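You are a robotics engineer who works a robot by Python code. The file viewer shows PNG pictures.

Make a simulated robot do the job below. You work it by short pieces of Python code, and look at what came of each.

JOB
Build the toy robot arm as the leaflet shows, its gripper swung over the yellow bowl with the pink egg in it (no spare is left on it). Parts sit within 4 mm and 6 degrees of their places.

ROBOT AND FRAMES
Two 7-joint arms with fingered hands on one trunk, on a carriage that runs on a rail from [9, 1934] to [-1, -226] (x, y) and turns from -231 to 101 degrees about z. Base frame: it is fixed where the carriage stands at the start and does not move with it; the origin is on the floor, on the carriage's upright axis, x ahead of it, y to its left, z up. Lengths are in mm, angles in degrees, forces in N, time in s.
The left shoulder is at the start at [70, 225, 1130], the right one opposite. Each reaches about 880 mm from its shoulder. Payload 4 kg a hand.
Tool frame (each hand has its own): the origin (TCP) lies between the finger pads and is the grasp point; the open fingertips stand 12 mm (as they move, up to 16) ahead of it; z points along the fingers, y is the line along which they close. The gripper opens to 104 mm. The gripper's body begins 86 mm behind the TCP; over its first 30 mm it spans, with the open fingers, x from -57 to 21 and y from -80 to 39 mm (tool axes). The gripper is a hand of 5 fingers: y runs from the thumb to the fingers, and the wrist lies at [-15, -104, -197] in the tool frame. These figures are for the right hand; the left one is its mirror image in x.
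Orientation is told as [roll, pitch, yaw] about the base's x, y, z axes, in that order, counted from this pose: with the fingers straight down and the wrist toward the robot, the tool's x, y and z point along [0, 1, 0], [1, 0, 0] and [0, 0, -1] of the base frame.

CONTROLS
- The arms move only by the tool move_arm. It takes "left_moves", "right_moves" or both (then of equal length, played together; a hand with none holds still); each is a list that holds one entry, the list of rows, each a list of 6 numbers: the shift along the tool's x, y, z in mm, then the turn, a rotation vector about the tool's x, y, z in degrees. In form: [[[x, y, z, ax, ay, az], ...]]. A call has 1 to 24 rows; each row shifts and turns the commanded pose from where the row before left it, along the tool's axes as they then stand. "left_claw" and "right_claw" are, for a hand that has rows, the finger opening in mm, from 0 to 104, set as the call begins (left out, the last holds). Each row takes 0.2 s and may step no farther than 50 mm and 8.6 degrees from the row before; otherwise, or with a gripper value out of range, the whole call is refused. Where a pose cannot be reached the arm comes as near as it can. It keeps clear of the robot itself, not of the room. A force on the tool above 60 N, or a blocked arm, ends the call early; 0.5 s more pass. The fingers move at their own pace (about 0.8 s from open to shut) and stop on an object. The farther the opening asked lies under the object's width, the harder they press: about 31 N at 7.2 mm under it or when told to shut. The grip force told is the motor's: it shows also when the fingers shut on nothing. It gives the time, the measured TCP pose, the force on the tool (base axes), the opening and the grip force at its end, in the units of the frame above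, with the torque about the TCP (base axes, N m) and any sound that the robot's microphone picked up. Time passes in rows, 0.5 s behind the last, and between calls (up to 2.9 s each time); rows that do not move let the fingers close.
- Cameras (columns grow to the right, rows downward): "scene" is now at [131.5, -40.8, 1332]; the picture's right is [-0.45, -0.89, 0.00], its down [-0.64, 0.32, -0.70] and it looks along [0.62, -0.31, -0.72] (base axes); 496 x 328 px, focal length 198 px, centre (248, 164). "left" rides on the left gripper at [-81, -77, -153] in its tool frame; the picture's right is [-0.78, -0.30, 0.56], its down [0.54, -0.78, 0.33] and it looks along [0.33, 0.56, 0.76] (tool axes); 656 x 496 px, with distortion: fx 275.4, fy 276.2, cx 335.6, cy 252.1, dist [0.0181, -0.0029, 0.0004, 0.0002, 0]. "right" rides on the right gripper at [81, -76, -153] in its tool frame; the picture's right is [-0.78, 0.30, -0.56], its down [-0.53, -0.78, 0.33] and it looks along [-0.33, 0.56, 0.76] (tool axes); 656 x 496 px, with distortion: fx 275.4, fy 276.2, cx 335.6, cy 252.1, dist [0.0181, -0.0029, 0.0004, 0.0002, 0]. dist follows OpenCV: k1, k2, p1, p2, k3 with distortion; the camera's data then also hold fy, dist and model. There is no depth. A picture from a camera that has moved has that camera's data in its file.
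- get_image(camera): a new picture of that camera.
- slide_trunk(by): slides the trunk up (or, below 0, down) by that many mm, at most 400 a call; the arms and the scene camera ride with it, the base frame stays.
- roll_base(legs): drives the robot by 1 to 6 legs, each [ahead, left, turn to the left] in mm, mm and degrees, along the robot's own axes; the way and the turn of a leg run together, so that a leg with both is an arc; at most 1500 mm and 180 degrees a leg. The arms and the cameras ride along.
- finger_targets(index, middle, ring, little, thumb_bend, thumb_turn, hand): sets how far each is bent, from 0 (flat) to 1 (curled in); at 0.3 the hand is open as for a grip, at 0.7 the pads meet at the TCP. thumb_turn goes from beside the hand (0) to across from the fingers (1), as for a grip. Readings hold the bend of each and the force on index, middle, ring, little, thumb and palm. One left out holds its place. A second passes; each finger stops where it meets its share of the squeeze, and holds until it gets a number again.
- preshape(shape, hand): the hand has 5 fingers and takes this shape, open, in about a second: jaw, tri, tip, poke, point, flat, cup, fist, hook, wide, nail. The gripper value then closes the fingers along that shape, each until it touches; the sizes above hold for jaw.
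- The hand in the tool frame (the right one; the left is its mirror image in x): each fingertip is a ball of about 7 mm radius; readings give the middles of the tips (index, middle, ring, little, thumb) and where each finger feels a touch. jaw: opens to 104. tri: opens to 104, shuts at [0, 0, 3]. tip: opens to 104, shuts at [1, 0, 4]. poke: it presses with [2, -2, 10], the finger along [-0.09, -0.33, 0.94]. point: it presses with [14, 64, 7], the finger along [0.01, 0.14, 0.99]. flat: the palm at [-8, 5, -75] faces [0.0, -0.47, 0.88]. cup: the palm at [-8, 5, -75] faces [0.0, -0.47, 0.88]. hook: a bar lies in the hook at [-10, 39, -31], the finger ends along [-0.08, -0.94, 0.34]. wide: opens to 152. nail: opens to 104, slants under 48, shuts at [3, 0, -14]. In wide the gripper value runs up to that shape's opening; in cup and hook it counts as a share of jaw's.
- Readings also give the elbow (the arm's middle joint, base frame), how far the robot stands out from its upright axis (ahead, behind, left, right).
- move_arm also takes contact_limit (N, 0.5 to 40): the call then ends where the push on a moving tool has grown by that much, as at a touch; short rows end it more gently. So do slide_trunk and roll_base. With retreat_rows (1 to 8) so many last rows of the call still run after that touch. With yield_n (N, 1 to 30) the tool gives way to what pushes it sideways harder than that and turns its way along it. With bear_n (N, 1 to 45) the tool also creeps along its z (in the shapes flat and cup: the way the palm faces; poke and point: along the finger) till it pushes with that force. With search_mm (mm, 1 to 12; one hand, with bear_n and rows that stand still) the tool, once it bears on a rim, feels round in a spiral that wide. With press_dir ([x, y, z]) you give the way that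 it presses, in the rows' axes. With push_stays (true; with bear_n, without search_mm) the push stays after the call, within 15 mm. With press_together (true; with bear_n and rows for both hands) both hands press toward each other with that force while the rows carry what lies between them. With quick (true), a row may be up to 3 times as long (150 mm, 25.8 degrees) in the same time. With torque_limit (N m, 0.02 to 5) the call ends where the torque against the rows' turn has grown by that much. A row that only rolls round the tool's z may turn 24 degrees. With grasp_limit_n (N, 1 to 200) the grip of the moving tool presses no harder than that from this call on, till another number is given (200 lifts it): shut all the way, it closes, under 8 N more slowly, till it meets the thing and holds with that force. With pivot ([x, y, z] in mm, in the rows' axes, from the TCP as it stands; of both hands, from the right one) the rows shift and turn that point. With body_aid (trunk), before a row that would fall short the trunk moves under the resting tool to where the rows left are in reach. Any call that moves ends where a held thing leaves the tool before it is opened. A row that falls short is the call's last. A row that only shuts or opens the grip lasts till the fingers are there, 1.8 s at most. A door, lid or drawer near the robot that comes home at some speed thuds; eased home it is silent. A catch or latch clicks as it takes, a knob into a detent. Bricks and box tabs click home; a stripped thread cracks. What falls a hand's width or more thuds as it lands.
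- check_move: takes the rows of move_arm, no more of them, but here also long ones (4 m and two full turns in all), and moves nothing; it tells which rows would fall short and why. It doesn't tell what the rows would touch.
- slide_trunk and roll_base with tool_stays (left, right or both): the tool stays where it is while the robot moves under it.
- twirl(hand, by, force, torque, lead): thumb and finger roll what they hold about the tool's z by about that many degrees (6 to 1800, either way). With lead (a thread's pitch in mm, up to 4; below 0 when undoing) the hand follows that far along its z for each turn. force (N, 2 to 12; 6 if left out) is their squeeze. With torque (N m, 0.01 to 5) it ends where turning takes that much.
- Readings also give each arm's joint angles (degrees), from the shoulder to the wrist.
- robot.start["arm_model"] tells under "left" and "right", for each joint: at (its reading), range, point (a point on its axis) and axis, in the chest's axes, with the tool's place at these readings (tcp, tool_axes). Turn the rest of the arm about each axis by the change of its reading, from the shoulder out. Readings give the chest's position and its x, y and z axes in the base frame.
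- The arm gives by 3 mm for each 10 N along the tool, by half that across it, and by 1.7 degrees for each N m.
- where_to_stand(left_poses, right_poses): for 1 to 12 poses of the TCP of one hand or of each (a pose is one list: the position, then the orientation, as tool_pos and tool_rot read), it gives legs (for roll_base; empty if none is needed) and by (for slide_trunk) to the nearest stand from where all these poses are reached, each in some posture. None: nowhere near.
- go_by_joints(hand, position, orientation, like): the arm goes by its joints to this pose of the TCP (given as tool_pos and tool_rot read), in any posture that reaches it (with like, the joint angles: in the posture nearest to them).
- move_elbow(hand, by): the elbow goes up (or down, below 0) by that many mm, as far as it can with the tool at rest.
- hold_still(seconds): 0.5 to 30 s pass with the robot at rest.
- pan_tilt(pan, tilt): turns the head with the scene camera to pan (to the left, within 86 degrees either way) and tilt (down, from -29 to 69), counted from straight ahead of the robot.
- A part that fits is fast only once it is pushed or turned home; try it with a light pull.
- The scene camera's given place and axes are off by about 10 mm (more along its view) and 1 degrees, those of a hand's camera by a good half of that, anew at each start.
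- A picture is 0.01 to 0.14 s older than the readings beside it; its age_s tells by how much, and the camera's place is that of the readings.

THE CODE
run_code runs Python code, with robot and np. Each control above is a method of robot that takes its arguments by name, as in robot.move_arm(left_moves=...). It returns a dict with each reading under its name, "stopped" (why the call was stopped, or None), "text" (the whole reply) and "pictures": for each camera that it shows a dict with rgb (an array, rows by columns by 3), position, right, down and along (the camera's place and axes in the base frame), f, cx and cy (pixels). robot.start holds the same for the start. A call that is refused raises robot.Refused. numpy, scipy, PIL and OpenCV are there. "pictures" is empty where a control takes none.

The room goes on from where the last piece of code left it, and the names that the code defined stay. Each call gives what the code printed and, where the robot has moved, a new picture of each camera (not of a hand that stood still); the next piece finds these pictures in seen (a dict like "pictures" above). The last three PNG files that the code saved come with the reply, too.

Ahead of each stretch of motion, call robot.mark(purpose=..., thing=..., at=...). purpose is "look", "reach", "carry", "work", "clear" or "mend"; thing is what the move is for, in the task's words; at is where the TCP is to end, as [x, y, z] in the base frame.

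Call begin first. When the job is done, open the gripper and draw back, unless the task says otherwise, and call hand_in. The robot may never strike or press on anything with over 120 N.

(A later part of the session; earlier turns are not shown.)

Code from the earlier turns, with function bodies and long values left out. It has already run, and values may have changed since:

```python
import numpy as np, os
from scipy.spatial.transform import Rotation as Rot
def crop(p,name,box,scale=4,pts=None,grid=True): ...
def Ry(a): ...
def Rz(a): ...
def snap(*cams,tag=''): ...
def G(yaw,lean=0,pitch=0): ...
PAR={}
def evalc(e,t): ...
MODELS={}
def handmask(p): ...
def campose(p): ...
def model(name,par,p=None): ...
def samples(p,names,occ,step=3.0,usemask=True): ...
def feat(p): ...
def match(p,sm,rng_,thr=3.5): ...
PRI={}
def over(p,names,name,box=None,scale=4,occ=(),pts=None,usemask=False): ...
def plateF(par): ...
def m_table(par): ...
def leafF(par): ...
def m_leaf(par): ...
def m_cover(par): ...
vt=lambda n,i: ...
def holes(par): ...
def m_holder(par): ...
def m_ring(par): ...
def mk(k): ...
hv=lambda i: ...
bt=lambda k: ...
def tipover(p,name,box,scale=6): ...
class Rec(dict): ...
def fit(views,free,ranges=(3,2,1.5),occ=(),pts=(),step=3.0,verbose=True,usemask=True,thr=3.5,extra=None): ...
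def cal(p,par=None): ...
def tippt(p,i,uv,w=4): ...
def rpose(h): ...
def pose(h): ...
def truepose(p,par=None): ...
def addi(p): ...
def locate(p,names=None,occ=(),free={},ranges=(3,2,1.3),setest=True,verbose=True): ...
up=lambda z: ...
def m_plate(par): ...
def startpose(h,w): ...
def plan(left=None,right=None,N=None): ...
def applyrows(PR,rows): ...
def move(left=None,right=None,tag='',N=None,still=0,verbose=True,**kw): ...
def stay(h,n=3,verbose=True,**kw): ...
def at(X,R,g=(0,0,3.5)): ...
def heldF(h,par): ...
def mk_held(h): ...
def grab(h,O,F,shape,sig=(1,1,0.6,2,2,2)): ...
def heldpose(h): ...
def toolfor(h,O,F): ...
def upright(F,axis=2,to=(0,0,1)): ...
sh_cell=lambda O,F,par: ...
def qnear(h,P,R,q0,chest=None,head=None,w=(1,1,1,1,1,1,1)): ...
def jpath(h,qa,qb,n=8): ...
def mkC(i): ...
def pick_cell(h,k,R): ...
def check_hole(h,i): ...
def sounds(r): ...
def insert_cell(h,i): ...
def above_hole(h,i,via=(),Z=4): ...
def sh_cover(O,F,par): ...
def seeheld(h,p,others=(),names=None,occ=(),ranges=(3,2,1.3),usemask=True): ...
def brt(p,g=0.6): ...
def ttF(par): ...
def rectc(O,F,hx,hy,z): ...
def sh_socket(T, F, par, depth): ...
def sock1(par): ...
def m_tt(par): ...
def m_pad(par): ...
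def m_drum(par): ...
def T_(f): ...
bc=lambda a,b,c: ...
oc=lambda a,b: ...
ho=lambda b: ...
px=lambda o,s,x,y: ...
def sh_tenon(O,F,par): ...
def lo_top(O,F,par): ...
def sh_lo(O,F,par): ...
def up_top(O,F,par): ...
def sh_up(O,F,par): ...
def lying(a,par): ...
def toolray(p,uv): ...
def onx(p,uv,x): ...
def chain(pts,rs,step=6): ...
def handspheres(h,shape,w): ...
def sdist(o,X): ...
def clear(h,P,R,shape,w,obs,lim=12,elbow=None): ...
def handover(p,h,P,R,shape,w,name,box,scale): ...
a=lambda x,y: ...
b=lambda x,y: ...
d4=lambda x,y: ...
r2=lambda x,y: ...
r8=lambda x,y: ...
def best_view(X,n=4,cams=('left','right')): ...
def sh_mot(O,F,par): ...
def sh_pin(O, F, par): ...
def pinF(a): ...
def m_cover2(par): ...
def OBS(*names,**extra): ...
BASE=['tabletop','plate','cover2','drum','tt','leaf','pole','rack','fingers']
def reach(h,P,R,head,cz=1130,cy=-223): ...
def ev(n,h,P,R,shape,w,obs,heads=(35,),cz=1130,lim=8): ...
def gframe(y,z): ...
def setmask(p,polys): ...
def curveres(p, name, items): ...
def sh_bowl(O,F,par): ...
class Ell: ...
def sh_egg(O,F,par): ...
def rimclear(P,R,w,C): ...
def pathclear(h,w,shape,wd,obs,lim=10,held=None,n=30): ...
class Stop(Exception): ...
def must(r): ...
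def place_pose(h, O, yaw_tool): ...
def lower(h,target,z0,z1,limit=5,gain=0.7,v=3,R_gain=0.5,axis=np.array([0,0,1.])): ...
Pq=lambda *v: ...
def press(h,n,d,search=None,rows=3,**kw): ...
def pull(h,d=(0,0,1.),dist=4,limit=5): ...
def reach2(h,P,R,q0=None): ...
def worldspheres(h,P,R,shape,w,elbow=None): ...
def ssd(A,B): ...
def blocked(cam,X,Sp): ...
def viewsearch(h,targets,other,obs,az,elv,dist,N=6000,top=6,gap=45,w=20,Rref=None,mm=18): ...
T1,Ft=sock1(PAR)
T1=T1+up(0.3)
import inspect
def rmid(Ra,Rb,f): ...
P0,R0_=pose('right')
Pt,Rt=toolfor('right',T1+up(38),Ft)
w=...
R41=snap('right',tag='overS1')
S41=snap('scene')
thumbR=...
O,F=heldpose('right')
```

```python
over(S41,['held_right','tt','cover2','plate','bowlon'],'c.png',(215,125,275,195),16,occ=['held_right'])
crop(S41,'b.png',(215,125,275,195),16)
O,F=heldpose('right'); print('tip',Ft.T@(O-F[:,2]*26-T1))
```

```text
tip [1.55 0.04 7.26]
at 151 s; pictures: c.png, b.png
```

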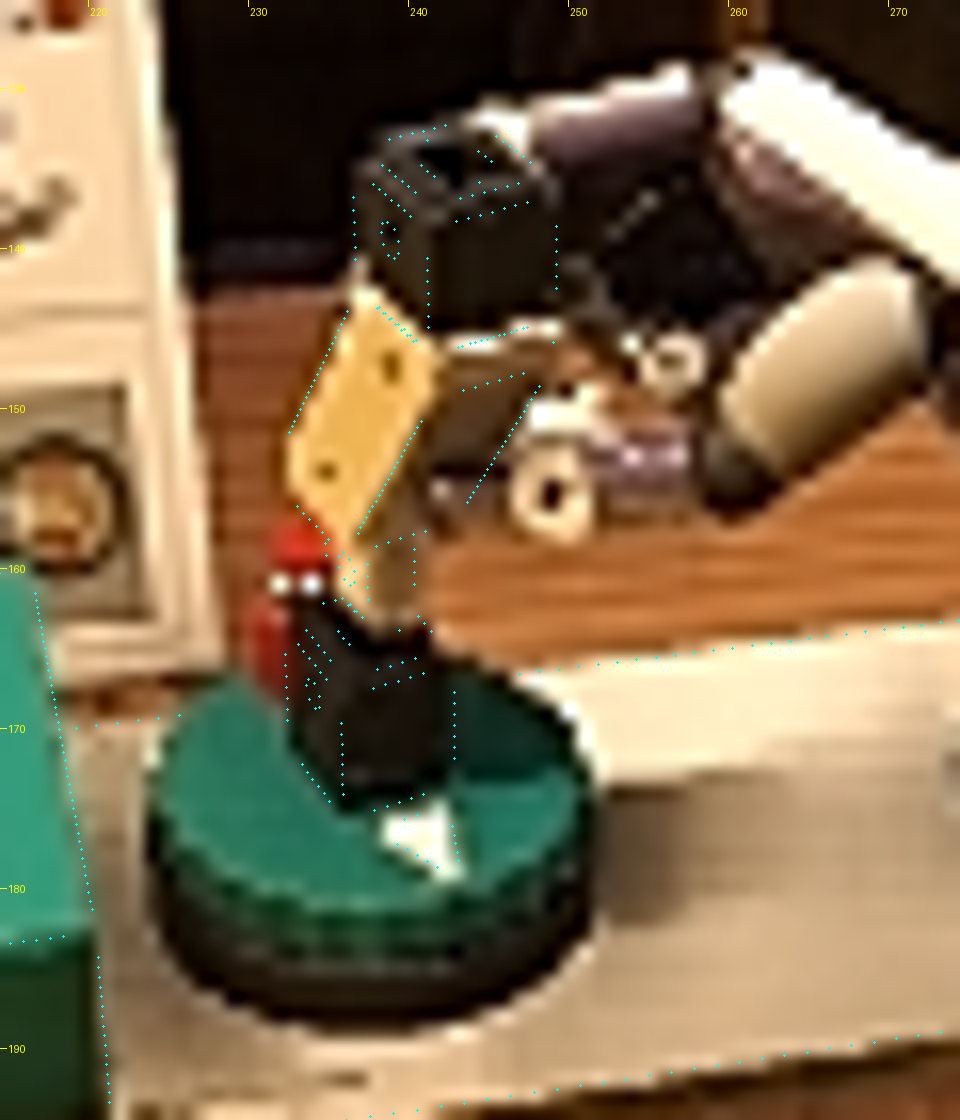

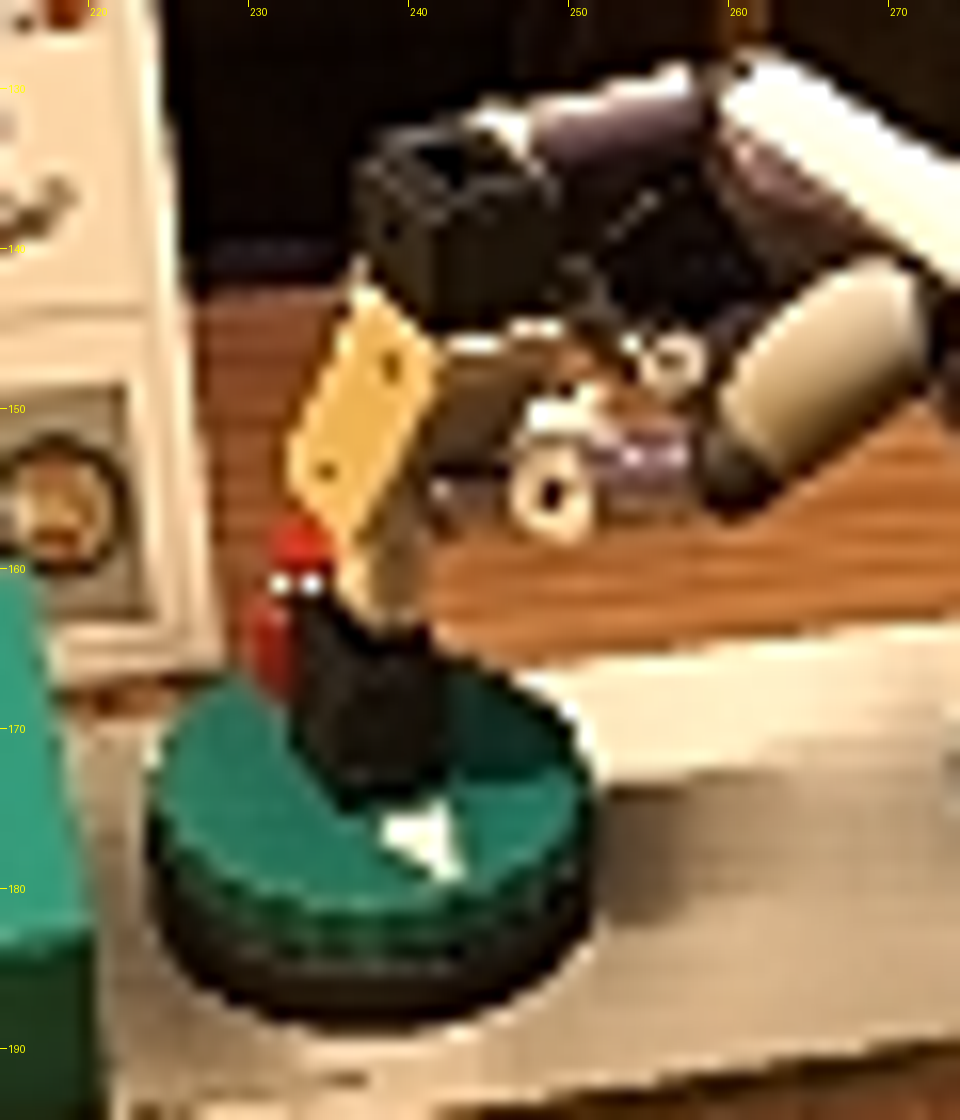

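```python
def insert(h,T,Fw,z0,z1,limit=6,gain=0.75,Rg=0.7,v=4,axis=None,tipl=0,**kw):
    axis=Fw[:,2] if axis is None else np.array(axis,float)
    O,F=heldpose(h); Fm=Rot.from_matrix([F,Fw]).mean([1-Rg,Rg]).as_matrix()
    tip=O-F[:,2]*tipl; d=tip-T; lat=d-axis*(d@axis)
    Tt=T+lat*(1-gain)+Fm[:,2]*tipl-axis*tipl
    r=move(**{h:[(*toolfor(h,Tt+axis*z0,Fm),v,0),(*toolfor(h,Tt+axis*z1,Fm),v)]},contact_limit=limit,**kw)
    O,F=heldpose(h); print('now',Fw.T@(O-T),np.degrees(Rot.from_matrix(Fw.T@F).as_rotvec())); return r
r=insert('right',T1,Ft,29,-1,tipl=26)
```

```text
>> ["stopped in row 10 (right hand): the force on the tool changed by as much as was asked; the commanded pose now lies on the row's line, as far along as the tool got"]
  (off target by [0.57 0.48 7.87] 0.3 )
t 153.2 stopped: stopped in row 10 (right hand): the force on the tool changed by as much as was asked; the commanded pose now lies on the row's line, as far along as the tool got chest [-2.0, -221.6, 1060.9] [3.4, -219.5, 34.8]
right [678.2, -328.3, 911.0] [63.4, -34.9, 12.5] F [2.0, 0.1, -1.7] M [0.03, -0.02, -0.02] w 24.3 gf 22.2 tri ff [10.2, 10.6, 0.0, 0.1, 20.2, 0.0] 
   q [-22.8, 51.4, 35.4, 97.9, 137.3, -38.5, -30.0] el [291.6, -624.5, 868.0]
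now [-0.37 -0.61  6.86] [-0.05 -0.36  0.84]
at 153 s; pictures: scene, right
```

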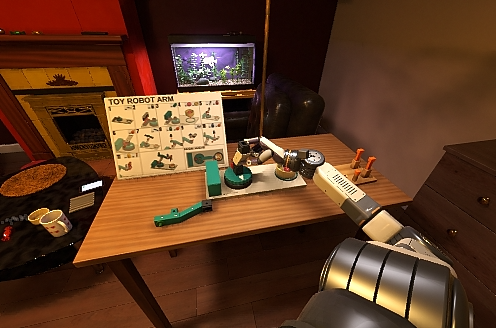

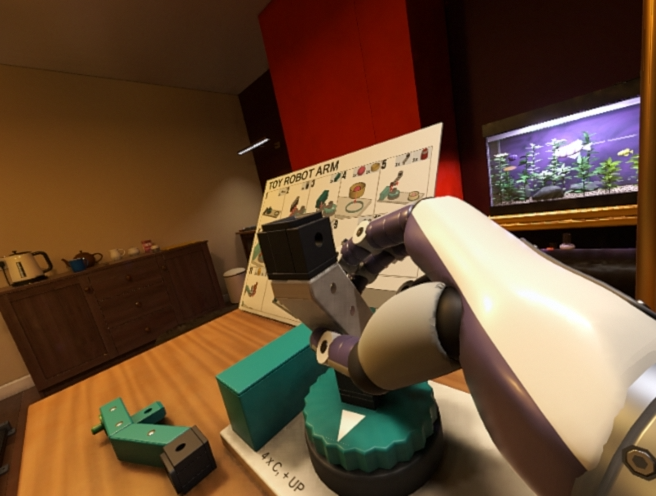

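```python
robot.mark(purpose='work',thing='white lower link',at=[float(x) for x in toolfor('right',T1,Ft)[0]])
r=press('right',7,[0,0,-1],rows=5)
R42=snap('right',tag='inS1'); R42['mask']=R41['mask']
locate(R42,['plate','leaf','cover2','drum','tt','upa'],occ=['held_right'])
fit([(R42,['held_right'])],{'held_right':None},ranges=(3,2,1.3))
O,F=heldpose('right'); print('root-T1', Ft.T@(O-T1), np.degrees(Rot.from_matrix(Ft.T@F).as_rotvec()))
over(R42,['held_right','tt'],'a.png',(240,190,440,460),4,occ=['held_right'],usemask=True)
s=snap('scene'); crop(s,'b.png',(215,125,275,195),14)
```

```text
>> []
t 154.6 stopped: None chest [-2.1, -221.5, 1061.0] [3.4, -219.5, 34.8]
right [677.6, -326.0, 905.2] [63.5, -35.1, 12.5] F [2.9, -0.1, 2.9] M [0.05, -0.07, 0.01] w 25.0 gf 22.3 tri ff [11.2, 12.1, 0.1, 0.0, 19.1, 0.1] 
   q [-22.1, 50.5, 34.7, 97.4, 137.0, -38.9, -30.8] el [290.1, -626.0, 862.4]
moved [-0.6  2.3 -5.8]
rms [(65, 716, 0.38)]
  i_65 [ 0.31  0.72  0.62 -0.08 -0.01  0.03] +- [0.13 0.14 0.1  0.02 0.02 0.02]
  tool [ 678.32 -327.38  904.35] [ 63.39 -35.19  12.4 ] | minus est [ 0.72 -1.38 -0.85] | minus reading [ 0.72 -1.38 -0.85]
rms [(65, 280, 0.47)]
  held_right [ 0.26  0.51 -1.51  1.76 -0.87 -1.27] +- [0.09 0.18 0.26 0.18 0.2  0.15]
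root-T1 [-0.2   0.86  1.04] [ 1.04  0.62 -0.09]
at 155 s; pictures: scene, right, a.png, b.png
```

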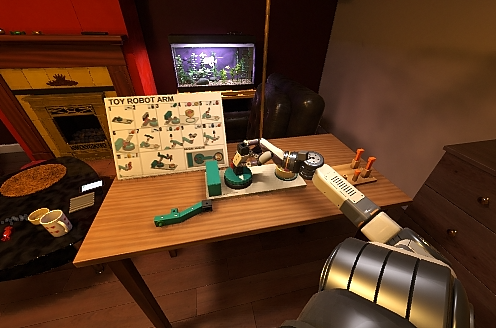

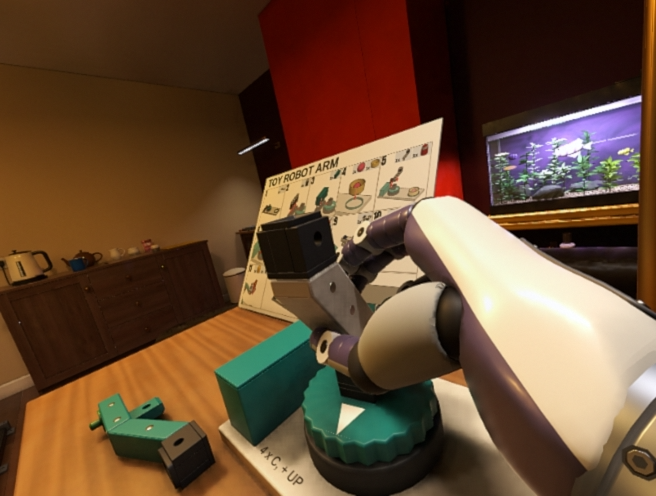

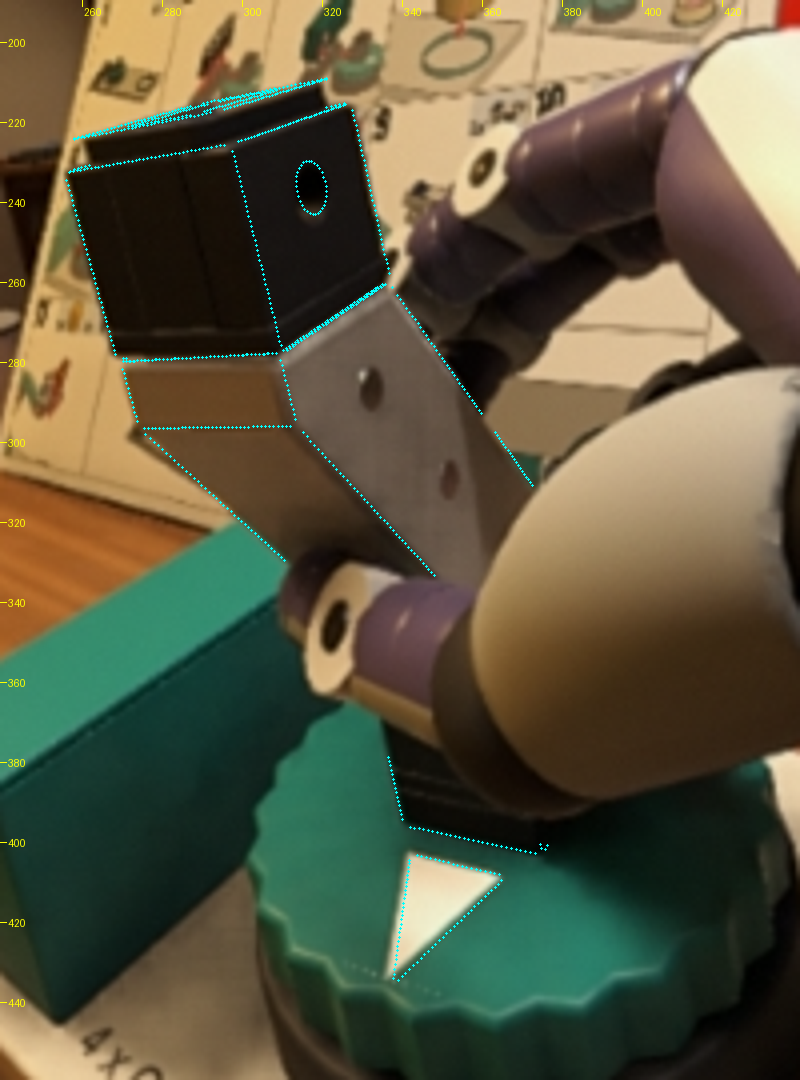

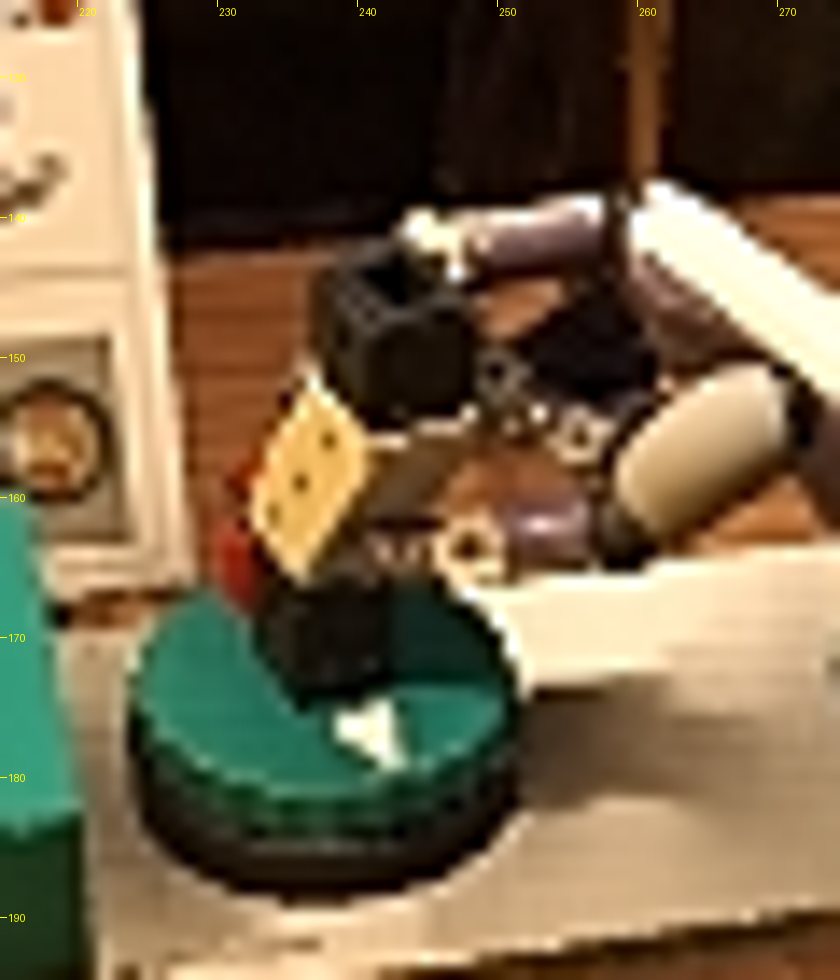

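```python
r=press('right',11,[0,0,-1],rows=5)
R43=snap('right',tag='inS1b'); R43['mask']=R41['mask']
locate(R43,['plate','leaf','cover2','drum','tt','upa'],occ=['held_right'])
fit([(R43,['held_right'])],{'held_right':None},ranges=(3,2,1.3))
O,F=heldpose('right'); print('root-T1', Ft.T@(O-T1), np.degrees(Rot.from_matrix(Ft.T@F).as_rotvec()))
print(r['text'])
```

```text
>> []
t 155.8 stopped: None chest [-2.7, -222.1, 1060.9] [3.4, -219.5, 34.8]
right [677.1, -326.4, 904.7] [63.7, -35.5, 12.4] F [4.7, 1.1, 10.2] M [0.01, -0.15, -0.01] w 25.3 gf 21.8 tri ff [12.8, 13.7, 0.0, 0.0, 17.2, 0.1] 
   q [-21.6, 50.0, 34.6, 97.1, 137.0, -39.3, -31.4] el [284.3, -623.3, 856.9]
moved [-1.22  0.98  0.35]
rms [(67, 716, 0.4)]
  i_67 [ 0.08  0.99  1.61 -0.04  0.1  -0.01] +- [0.13 0.14 0.1  0.02 0.02 0.02]
  tool [ 678.12 -327.73  903.13] [ 63.56 -35.6   12.3 ] | minus est [ 1.02 -1.33 -1.57] | minus reading [ 1.02 -1.33 -1.57]
rms [(67, 283, 0.45)]
  held_right [ 0.77  2.14 -0.36  1.54 -0.43 -1.48] +- [0.09 0.18 0.24 0.19 0.19 0.15]
root-T1 [-1.75 -0.44  1.  ] [0.5  1.34 0.08]
time: 155.8
left_tool_pos: [413.1, 251.1, 956.0]
left_tool_rot: [14.9, 0.1, -20.2]
left_ft_force: [-0.5, -0.4, 0.5]
left_mean force: [-0.25, -0.08, 0.19]
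left_moment: [-0.01, -0.02, 0.02]
left_grip_width: 49.8
left_gripper_force: 0.0
left_shape: tri
left_bend: [0.51, 0.51, 0.95, 0.96, 0.51, 1.0]
left_finger forces: [0.1, 0.0, 0.0, 0.0, 0.0, 0.0]
left_fingertips: [[-8.9, 31.8, 4.3], [8.7, 32.3, 4.6], [24.1, -7.1, -55.9], [36.1, -9.2, -62.1], [0.5, -32.4, 3.2]]
left_joint angles: [82.3, 43.1, -63.8, 98.6, 75.9, -73.8, -6.9]
left_elbow: [16.4, 331.2, 1035.2]
right_tool_pos: [677.1, -326.4, 904.7]
right_tool_rot: [63.7, -35.5, 12.4]
right_ft_force: [4.7, 1.1, 10.2]
right_mean force: [3.66, 0.48, 7.19]
right_moment: [0.01, -0.15, -0.01]
right_grip_width: 25.3
right_gripper_force: 21.8
right_shape: tri
right_bend: [0.59, 0.59, 1.0, 1.0, 0.61, 1.0]
right_finger forces: [12.8, 13.7, 0.0, 0.0, 17.2, 0.1]
right_fingertips: [[9.1, 20.7, 4.0], [-8.7, 20.5, 3.8], [-25.5, -4.1, -66.2], [-36.8, -4.9, -70.7], [0.7, -18.0, 2.4]]
right_touch: [[8.6, 16.8, 3.6], [-8.5, 16.7, 3.9], -, -, [1.0, -13.4, 2.9]]
right_joint angles: [-21.6, 50.0, 34.6, 97.1, 137.0, -39.3, -31.4]
right_elbow: [284.3, -623.3, 856.9]
right joints allow a turn about the tool's z of: [30.0, -140.0]
trunk travel left (down, up): [-555.0, 385.0]
robot x, y, heading: [3.4, -219.5, 34.8]
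stands out: [1469.0, 234.0, 2017.0, 648.0]
chest position: [-2.7, -222.1, 1060.9]
chest axes: [[0.821, 0.5709, 0.0004], [-0.5709, 0.821, -0.0007], [-0.0007, 0.0003, 1.0]]
head pan, tilt: [-48.1, 35.0]
at 156 s; pictures: scene
```

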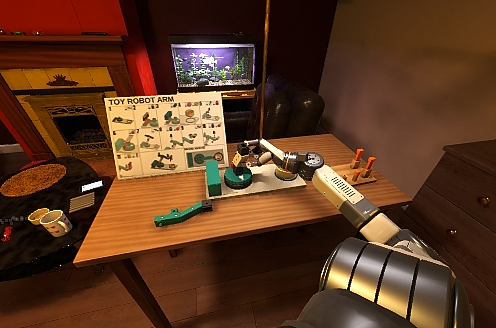

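```python
r=press('right',17,[0,0,-1],rows=4)
R44=snap('right',tag='inS1c'); R44['mask']=R41['mask']
locate(R44,['plate','leaf','cover2','drum','tt','upa'],occ=['held_right'])
fit([(R44,['held_right'])],{'held_right':None},ranges=(3,2,1.3))
O,F=heldpose('right'); print('root-T1', Ft.T@(O-T1), np.degrees(Rot.from_matrix(Ft.T@F).as_rotvec()))
for p in (R42,R43,R44):
    Pp,Rp=truepose(p); print(Pp)
over(R44,['held_right','tt'],'a.png',(240,190,440,460),4,occ=['held_right'],usemask=True)
```

```text
>> []
t 156.9 stopped: None chest [-2.0, -221.3, 1060.5] [3.4, -219.5, 34.8]
right [677.7, -327.8, 901.8] [63.8, -35.8, 12.2] F [3.7, 1.4, 15.4] M [0.05, -0.12, -0.07] w 24.9 gf 22.3 tri ff [13.2, 15.0, 0.1, 0.0, 16.4, 0.1] 
   q [-21.2, 49.5, 34.4, 96.8, 137.0, -39.7, -31.9] el [285.8, -620.3, 854.3]
moved [-0.42 -0.07 -1.33]
rms [(68, 715, 0.4)]
  i_68 [-0.12  2.46  0.19  0.01  0.03 -0.01] +- [0.13 0.14 0.1  0.02 0.02 0.02]
  tool [ 677.6  -327.89  901.69] [ 63.8  -35.86  12.15] | minus est [-0.1  -0.09 -0.11] | minus reading [-0.1  -0.09 -0.11]
rms [(68, 237, 0.46)]
  held_right [ 1.75  2.43 -2.17  1.91 -1.1  -1.96] +- [0.11 0.18 0.27 0.2  0.24 0.17]
root-T1 [-0.7   1.14  1.31] [1.19 1.84 0.13]
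[ 678.32 -327.38  904.35]
[ 678.12 -327.73  903.13]
[ 677.6  -327.89  901.69]
at 157 s; pictures: scene, a.png
```

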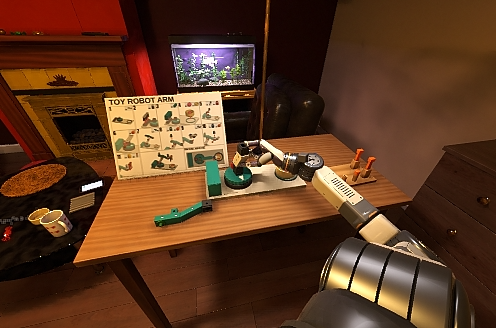

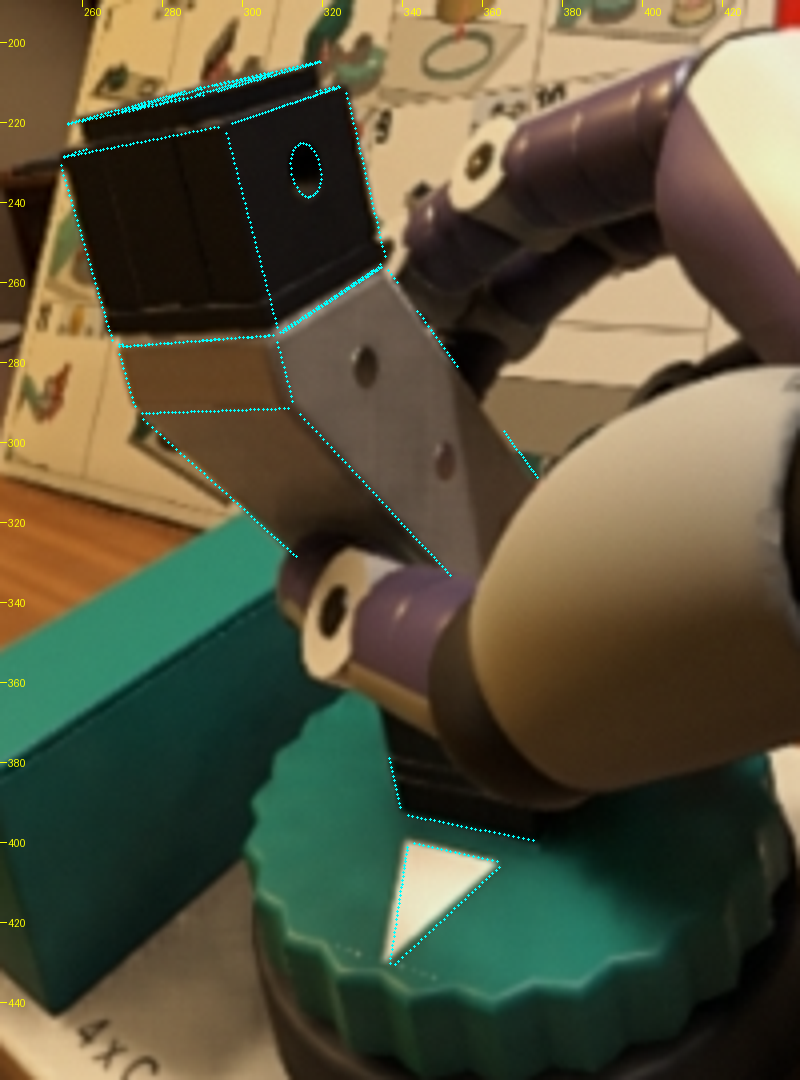

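```python
T1=T1+up(1.0) if abs(T1[2]-869.21)<0.05 else T1
print(T1)
MODELS['loon']=MODELS.get('loon',None)
print(type(MODELS['lo']))
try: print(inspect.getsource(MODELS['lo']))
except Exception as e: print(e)
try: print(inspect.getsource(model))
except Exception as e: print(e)
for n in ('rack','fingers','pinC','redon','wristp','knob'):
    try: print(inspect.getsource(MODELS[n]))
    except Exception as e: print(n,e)
obs=OBS(*BASE,'upa','bowlsolid','redon','green','blue','knob','pinA','pinB','wristp')
C=PAR['pinC']+up(1)
for lean in (45,30,-30,-45):
    for yaw in range(-180,180,30):
        R=G(yaw,lean); ev('lean %d yaw %d'%(lean,yaw),'right',at(C,R),R,'tip',36,obs,cz=1065,lim=8)
```

```text
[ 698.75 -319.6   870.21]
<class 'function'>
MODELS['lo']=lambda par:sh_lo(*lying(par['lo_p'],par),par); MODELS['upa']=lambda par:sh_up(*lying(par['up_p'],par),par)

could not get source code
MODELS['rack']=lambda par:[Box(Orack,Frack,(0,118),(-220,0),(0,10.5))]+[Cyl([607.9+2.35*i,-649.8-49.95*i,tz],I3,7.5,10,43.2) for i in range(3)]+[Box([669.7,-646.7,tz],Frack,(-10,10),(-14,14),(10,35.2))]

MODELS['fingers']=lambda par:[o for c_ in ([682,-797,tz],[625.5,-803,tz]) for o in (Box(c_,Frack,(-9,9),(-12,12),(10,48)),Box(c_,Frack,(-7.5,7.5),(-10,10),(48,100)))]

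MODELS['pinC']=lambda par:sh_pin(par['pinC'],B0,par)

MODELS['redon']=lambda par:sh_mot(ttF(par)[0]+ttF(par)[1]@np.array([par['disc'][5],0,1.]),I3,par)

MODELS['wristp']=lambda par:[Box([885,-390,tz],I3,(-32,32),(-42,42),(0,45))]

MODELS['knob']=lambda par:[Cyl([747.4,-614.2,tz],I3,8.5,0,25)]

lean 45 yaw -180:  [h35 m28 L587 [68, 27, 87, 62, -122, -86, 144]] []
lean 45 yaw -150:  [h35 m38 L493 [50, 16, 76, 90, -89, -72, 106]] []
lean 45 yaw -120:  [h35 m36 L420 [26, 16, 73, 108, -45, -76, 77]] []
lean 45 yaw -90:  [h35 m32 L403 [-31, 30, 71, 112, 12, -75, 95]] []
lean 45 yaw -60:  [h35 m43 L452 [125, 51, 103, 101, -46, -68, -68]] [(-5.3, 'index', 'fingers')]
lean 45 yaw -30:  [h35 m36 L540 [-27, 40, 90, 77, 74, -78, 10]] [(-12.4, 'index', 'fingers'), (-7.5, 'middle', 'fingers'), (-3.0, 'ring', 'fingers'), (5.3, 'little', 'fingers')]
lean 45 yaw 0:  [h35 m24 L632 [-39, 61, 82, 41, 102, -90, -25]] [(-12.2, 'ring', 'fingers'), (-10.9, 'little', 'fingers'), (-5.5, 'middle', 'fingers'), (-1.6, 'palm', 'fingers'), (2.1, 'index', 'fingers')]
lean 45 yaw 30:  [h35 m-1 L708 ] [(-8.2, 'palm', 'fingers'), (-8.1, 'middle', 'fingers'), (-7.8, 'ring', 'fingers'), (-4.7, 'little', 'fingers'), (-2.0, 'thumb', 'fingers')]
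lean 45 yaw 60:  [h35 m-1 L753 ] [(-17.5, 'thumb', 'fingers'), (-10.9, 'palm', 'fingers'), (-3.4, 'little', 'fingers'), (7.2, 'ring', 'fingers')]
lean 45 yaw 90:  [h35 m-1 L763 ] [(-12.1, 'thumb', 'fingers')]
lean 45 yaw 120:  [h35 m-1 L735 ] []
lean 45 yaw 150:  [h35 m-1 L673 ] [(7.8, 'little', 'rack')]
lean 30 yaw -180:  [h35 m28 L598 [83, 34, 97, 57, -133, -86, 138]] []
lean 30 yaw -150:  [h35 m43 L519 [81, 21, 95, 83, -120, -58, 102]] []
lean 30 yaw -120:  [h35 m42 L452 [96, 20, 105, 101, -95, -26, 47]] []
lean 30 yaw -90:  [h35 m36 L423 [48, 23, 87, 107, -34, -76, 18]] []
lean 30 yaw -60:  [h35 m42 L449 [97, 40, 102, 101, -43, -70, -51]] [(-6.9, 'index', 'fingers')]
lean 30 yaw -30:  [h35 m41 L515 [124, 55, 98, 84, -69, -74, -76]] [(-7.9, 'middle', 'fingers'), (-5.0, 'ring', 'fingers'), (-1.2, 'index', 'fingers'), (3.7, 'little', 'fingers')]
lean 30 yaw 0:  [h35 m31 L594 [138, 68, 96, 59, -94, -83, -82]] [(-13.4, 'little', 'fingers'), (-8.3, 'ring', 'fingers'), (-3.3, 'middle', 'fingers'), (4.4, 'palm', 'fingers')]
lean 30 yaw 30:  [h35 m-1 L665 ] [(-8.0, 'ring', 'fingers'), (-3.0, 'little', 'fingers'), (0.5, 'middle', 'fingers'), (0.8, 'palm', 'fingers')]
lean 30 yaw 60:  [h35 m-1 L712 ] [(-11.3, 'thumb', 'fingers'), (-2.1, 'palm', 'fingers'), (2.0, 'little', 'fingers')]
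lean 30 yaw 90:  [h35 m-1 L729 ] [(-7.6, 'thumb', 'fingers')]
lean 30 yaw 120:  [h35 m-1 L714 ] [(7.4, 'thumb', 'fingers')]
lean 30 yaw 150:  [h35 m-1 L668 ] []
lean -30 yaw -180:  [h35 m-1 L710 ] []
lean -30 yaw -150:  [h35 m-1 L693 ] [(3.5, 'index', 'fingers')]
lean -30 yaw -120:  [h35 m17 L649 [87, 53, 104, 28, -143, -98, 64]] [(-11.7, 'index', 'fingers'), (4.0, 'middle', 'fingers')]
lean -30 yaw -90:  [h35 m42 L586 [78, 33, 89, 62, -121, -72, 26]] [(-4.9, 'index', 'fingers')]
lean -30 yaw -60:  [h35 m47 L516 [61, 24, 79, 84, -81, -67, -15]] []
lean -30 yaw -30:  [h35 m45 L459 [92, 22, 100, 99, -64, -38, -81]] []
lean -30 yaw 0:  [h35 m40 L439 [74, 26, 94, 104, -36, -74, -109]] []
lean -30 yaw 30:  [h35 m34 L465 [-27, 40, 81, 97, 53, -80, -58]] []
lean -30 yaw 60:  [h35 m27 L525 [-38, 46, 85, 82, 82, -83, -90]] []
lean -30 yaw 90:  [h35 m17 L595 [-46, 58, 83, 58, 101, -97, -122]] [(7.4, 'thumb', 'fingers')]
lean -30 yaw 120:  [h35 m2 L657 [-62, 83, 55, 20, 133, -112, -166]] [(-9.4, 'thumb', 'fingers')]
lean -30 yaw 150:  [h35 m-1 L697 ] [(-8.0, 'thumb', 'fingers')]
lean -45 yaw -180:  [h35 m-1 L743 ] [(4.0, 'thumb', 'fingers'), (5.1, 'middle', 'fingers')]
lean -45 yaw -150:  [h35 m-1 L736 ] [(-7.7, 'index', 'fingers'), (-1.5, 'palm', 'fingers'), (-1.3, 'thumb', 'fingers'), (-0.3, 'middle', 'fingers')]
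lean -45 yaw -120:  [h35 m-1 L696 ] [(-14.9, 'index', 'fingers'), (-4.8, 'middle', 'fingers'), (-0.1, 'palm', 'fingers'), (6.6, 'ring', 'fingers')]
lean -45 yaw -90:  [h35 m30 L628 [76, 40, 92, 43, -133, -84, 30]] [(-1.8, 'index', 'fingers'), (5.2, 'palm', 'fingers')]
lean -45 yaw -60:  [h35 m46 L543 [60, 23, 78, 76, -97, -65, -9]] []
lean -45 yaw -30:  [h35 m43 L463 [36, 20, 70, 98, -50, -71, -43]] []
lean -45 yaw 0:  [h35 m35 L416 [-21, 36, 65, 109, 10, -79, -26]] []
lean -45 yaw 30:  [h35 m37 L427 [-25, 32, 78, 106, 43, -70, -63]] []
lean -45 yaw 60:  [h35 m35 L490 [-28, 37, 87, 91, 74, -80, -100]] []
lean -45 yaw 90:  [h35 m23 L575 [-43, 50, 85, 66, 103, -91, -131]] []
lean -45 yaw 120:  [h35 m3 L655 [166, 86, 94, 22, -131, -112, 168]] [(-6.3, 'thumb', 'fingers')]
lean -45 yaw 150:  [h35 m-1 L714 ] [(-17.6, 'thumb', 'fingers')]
at 157 s; pictures: none, as the robot has not moved
```

```python
PAR['loT']=np.array([1.0,0.0])   # root height over collar, tilt
def lo_on(par):
    O,F=sock1(par); return O+up(par['loT'][0]+0.3),F@Ry(par['loT'][1])
PRI['loT']=(np.array([1.0,0.5]),np.array([1.,2.]))
MODELS['loon']=lambda par:sh_lo(*lo_on(par),par)
def hole(O,F,par=PAR):  # centre of -Y face hole of a socket with collar top O
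    s=par['sock']; return O+F@np.array([0,-s[1],s[8]-s[2]-s[3]])
def pinR(F,theta,roll,side=1):
    # shaft along F[:,1]; in tool frame shaft = (side*sin th,0,cos th); roll about the shaft
    d=F[:,1]; dn=Rot.from_rotvec(d*np.radians(roll)).apply(-F[:,2]); th=np.radians(theta)
    z=d*np.cos(th)+dn*np.sin(th); x=side*(d*np.sin(th)-dn*np.cos(th)); return np.stack([x,np.cross(z,x),z],1)
H1=hole(*sock1(PAR)); print(H1)
obs=OBS(*BASE,'upa','bowlsolid','redon','loon')
for side in (1,-1):
  for th in (45,60,75,90):
    for roll in (-45,-30,-15,0,15,30):
        R=pinR(Ft,th,roll,side); Pe=at(H1-Ft[:,1]*8.5,R); Pp=Pe-Ft[:,1]*34
        m1,L,q,e=reach('right',Pe,R,35,1065); m2,L2,q2,e2=reach('right',Pp,R,35,1065)
        if min(m1,m2)>10: print(side,th,roll,'m',round(m1),round(m2),np.round(q).astype(int).tolist(),clear('right',Pe,R,'tip',16,obs,7,e),clear('right',Pp,R,'tip',16,obs,7,e2))
```

```text
[ 695.27 -306.31  856.01]
1 45 30 m 11 13 [108, 42, -129, 77, 98, -104, -107] [(-13.5, 'little', 'cover2'), (-2.5, 'ring', 'cover2'), (0.4, 'index', 'tt'), (0.9, 'thumb', 'tt'), (2.9, 'thumb', 'loon')] [(-12.7, 'little', 'cover2'), (-8.9, 'ring', 'cover2'), (-0.1, 'middle', 'cover2'), (3.8, 'index', 'cover2')]
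1 60 15 m 11 11 [110, 42, -133, 68, 111, -104, -130] [(0.4, 'index', 'tt'), (0.7, 'thumb', 'tt'), (4.7, 'thumb', 'loon')] [(6.6, 'thumb', 'cover2')]
1 60 30 m 18 17 [113, 50, -128, 84, 99, -97, -116] [(0.2, 'little', 'cover2'), (0.4, 'index', 'tt'), (0.7, 'thumb', 'tt'), (2.6, 'thumb', 'loon')] [(0.2, 'little', 'cover2'), (1.2, 'ring', 'cover2'), (6.8, 'middle', 'cover2')]
1 75 15 m 14 15 [114, 48, -133, 71, 116, -99, -140] [(0.4, 'index', 'tt'), (0.5, 'thumb', 'tt'), (2.7, 'thumb', 'loon')] [(6.8, 'thumb', 'cover2')]
1 75 30 m 21 24 [111, 60, -119, 88, 98, -94, -126] [(0.4, 'index', 'tt'), (0.5, 'thumb', 'tt'), (2.2, 'thumb', 'loon')] []
1 90 15 m 21 19 [113, -2, 126, 72, -137, -86, 149] [(-15.5, 'palm', 'loon'), (-9.9, 'index', 'loon'), (0.2, 'thumb', 'tt'), (0.5, 'index', 'tt'), (0.6, 'thumb', 'loon')] []
1 90 30 m 26 25 [113, 66, -118, 89, 104, -89, -140] [(-13.4, 'palm', 'loon'), (-0.6, 'thumb', 'loon'), (0.2, 'thumb', 'tt'), (0.5, 'index', 'tt'), (4.2, 'index', 'loon')] []
-1 45 -45 m 19 19 [107, 45, -124, 75, 83, -96, 16] [(-5.1, 'index', 'cover2'), (1.4, 'thumb', 'tt'), (1.7, 'thumb', 'loon'), (1.9, 'index', 'tt'), (6.8, 'index', 'drum')] [(-10.6, 'index', 'cover2'), (2.1, 'middle', 'cover2')]
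-1 45 -30 m 20 20 [112, 50, -127, 89, 72, -92, 32] [(0.9, 'thumb', 'tt'), (1.9, 'index', 'tt'), (2.9, 'thumb', 'loon'), (3.4, 'index', 'cover2')] [(-4.1, 'index', 'cover2')]
-1 45 -15 m 21 21 [107, 57, -119, 100, 56, -94, 44] [(0.9, 'thumb', 'tt'), (1.9, 'index', 'tt'), (5.2, 'thumb', 'loon')] [(-0.7, 'index', 'cover2')]
-1 45 0 m 22 20 [30, -1, 14, 110, -46, -91, -32] [(1.0, 'thumb', 'tt'), (1.9, 'index', 'tt')] [(3.7, 'index', 'cover2')]
-1 45 15 m 28 26 [21, 7, 7, 116, -42, -85, -14] [(1.0, 'thumb', 'tt'), (1.9, 'index', 'tt')] [(5.4, 'thumb', 'cover2'), (6.6, 'index', 'cover2')]
-1 45 30 m 25 27 [12, 5, 6, 119, -50, -70, 0] [(0.9, 'thumb', 'tt'), (1.9, 'index', 'tt'), (3.9, 'little', 'loon'), (5.0, 'index', 'loon')] [(-0.5, 'thumb', 'cover2')]
-1 60 -45 m 21 22 [107, 48, -121, 70, 91, -94, 18] [(1.3, 'thumb', 'tt'), (1.5, 'thumb', 'loon'), (2.1, 'index', 'tt'), (3.4, 'index', 'cover2'), (6.2, 'ring', 'redon'), (6.8, 'index', 'drum')] [(-7.8, 'index', 'cover2'), (4.7, 'middle', 'cover2')]
-1 60 -30 m 24 26 [107, 57, -115, 86, 76, -91, 32] [(0.7, 'thumb', 'tt'), (2.1, 'index', 'tt'), (2.6, 'thumb', 'loon')] [(-1.9, 'index', 'cover2')]
-1 60 -15 m 28 26 [110, 63, -117, 100, 63, -87, 45] [(0.7, 'thumb', 'tt'), (2.1, 'index', 'tt'), (4.7, 'thumb', 'loon')] [(1.1, 'index', 'cover2')]
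-1 60 0 m 28 26 [110, 68, -119, 111, 47, -85, 59] [(0.8, 'thumb', 'tt'), (1.9, 'ring', 'loon'), (2.1, 'index', 'tt'), (3.6, 'little', 'loon'), (7.0, 'thumb', 'loon')] [(4.2, 'index', 'cover2')]
-1 60 15 m 24 25 [21, 11, 12, 120, -24, -91, -11] [(-5.4, 'little', 'loon'), (-0.9, 'ring', 'loon'), (0.8, 'thumb', 'tt'), (2.1, 'index', 'tt'), (6.7, 'index', 'loon'), (6.9, 'palm', 'loon')] [(6.5, 'index', 'cover2')]
-1 60 30 m 20 21 [11, 9, 12, 124, -29, -73, -1] [(-10.5, 'little', 'loon'), (-2.7, 'ring', 'loon'), (0.7, 'thumb', 'tt'), (2.1, 'index', 'tt'), (2.9, 'palm', 'loon'), (5.2, 'index', 'loon')] [(5.2, 'thumb', 'cover2')]
-1 75 -45 m 23 24 [107, 52, -119, 66, 99, -92, 21] [(-2.2, 'ring', 'redon'), (1.1, 'thumb', 'tt'), (1.2, 'thumb', 'loon'), (2.3, 'index', 'tt'), (4.1, 'middle', 'redon'), (7.0, 'index', 'drum')] [(-5.8, 'index', 'cover2'), (5.9, 'middle', 'cover2')]
-1 75 -30 m 29 29 [107, 62, -112, 84, 84, -86, 33] [(0.5, 'thumb', 'tt'), (2.2, 'thumb', 'loon'), (2.3, 'index', 'tt'), (2.7, 'ring', 'redon'), (6.1, 'middle', 'redon')] [(-0.2, 'index', 'cover2')]
-1 75 -15 m 32 33 [99, 71, -100, 99, 68, -83, 44] [(0.5, 'thumb', 'tt'), (2.3, 'index', 'tt'), (2.7, 'thumb', 'loon'), (4.1, 'middle', 'loon'), (4.4, 'ring', 'loon')] [(2.8, 'index', 'cover2')]
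-1 75 0 m 32 32 [94, 77, -96, 112, 51, -78, 55] [(-7.6, 'palm', 'loon'), (-4.3, 'ring', 'loon'), (0.6, 'thumb', 'tt'), (0.9, 'middle', 'loon'), (1.1, 'little', 'loon'), (2.4, 'index', 'tt'), (5.1, 'thumb', 'loon'), (7.0, 'index', 'loon')] [(4.1, 'index', 'cover2')]
-1 75 15 m 23 23 [26, 3, 27, 121, -13, -91, -20] [(-18.1, 'palm', 'loon'), (-15.4, 'little', 'loon'), (-12.1, 'ring', 'loon'), (0.4, 'middle', 'loon'), (0.5, 'thumb', 'tt'), (2.3, 'index', 'tt'), (4.8, 'index', 'loon')] [(6.5, 'index', 'cover2')]
-1 75 30 m 17 17 [10, 14, 20, 127, -7, -74, 1] [(-23.4, 'palm', 'loon'), (-21.2, 'little', 'loon'), (-13.4, 'ring', 'loon'), (-0.1, 'middle', 'loon'), (0.5, 'thumb', 'tt'), (2.3, 'index', 'tt'), (4.4, 'index', 'loon')] [(6.4, 'little', 'loon')]
-1 90 -45 m 26 26 [106, 57, -117, 64, 107, -89, 24] [(-7.6, 'ring', 'redon'), (-4.5, 'middle', 'redon'), (-2.1, 'thumb', 'loon'), (0.8, 'thumb', 'tt'), (2.5, 'index', 'tt'), (3.4, 'index', 'redon'), (5.2, 'little', 'redon')] [(-3.1, 'index', 'cover2'), (3.1, 'little', 'redon')]
-1 90 -30 m 34 33 [106, 68, -109, 82, 93, -81, 34] [(-4.1, 'thumb', 'loon'), (-2.8, 'ring', 'redon'), (-2.5, 'middle', 'redon'), (0.2, 'thumb', 'tt'), (2.5, 'index', 'tt'), (3.9, 'index', 'redon'), (4.1, 'middle', 'loon'), (5.9, 'ring', 'loon')] [(1.5, 'index', 'cover2'), (6.7, 'little', 'redon')]
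-1 90 -15 m 40 42 [93, 77, -92, 98, 76, -75, 43] [(-11.0, 'thumb', 'loon'), (-1.0, 'middle', 'loon'), (0.2, 'thumb', 'tt'), (0.6, 'ring', 'loon'), (2.5, 'index', 'tt'), (5.6, 'middle', 'redon'), (5.8, 'index', 'redon'), (5.9, 'little', 'loon'), (6.9, 'index', 'loon')] [(2.9, 'index', 'cover2')]
-1 90 0 m 34 33 [76, 84, -76, 110, 60, -66, 53] [(-13.0, 'palm', 'loon'), (-12.9, 'thumb', 'loon'), (-8.3, 'middle', 'loon'), (-7.2, 'ring', 'loon'), (-3.2, 'little', 'loon'), (0.3, 'thumb', 'tt'), (2.2, 'wrist', 'loon'), (2.5, 'index', 'tt'), (4.0, 'index', 'loon')] [(-7.6, 'palm', 'loon'), (0.5, 'little', 'loon'), (4.0, 'index', 'cover2')]
-1 90 15 m 24 23 [1, 86, -6, 120, 38, -58, 65] [(-23.3, 'palm', 'loon'), (-17.8, 'ring', 'loon'), (-10.1, 'middle', 'loon'), (-8.9, 'thumb', 'loon'), (-7.4, 'little', 'loon'), (0.3, 'thumb', 'tt'), (2.3, 'index', 'loon'), (2.5, 'index', 'tt')] [(-12.0, 'palm', 'loon'), (-3.1, 'little', 'loon'), (6.5, 'index', 'cover2')]
-1 90 30 m 18 17 [7, 18, 28, 126, 15, -72, 4] [(-21.0, 'palm', 'loon'), (-18.4, 'ring', 'loon'), (-10.3, 'middle', 'loon'), (-7.4, 'little', 'loon'), (0.2, 'thumb', 'tt'), (2.1, 'index', 'loon'), (2.5, 'index', 'tt')] [(-14.5, 'little', 'loon'), (-14.5, 'palm', 'loon'), (3.8, 'ring', 'loon')]
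at 157 s; pictures: none, as the robot has not moved
```

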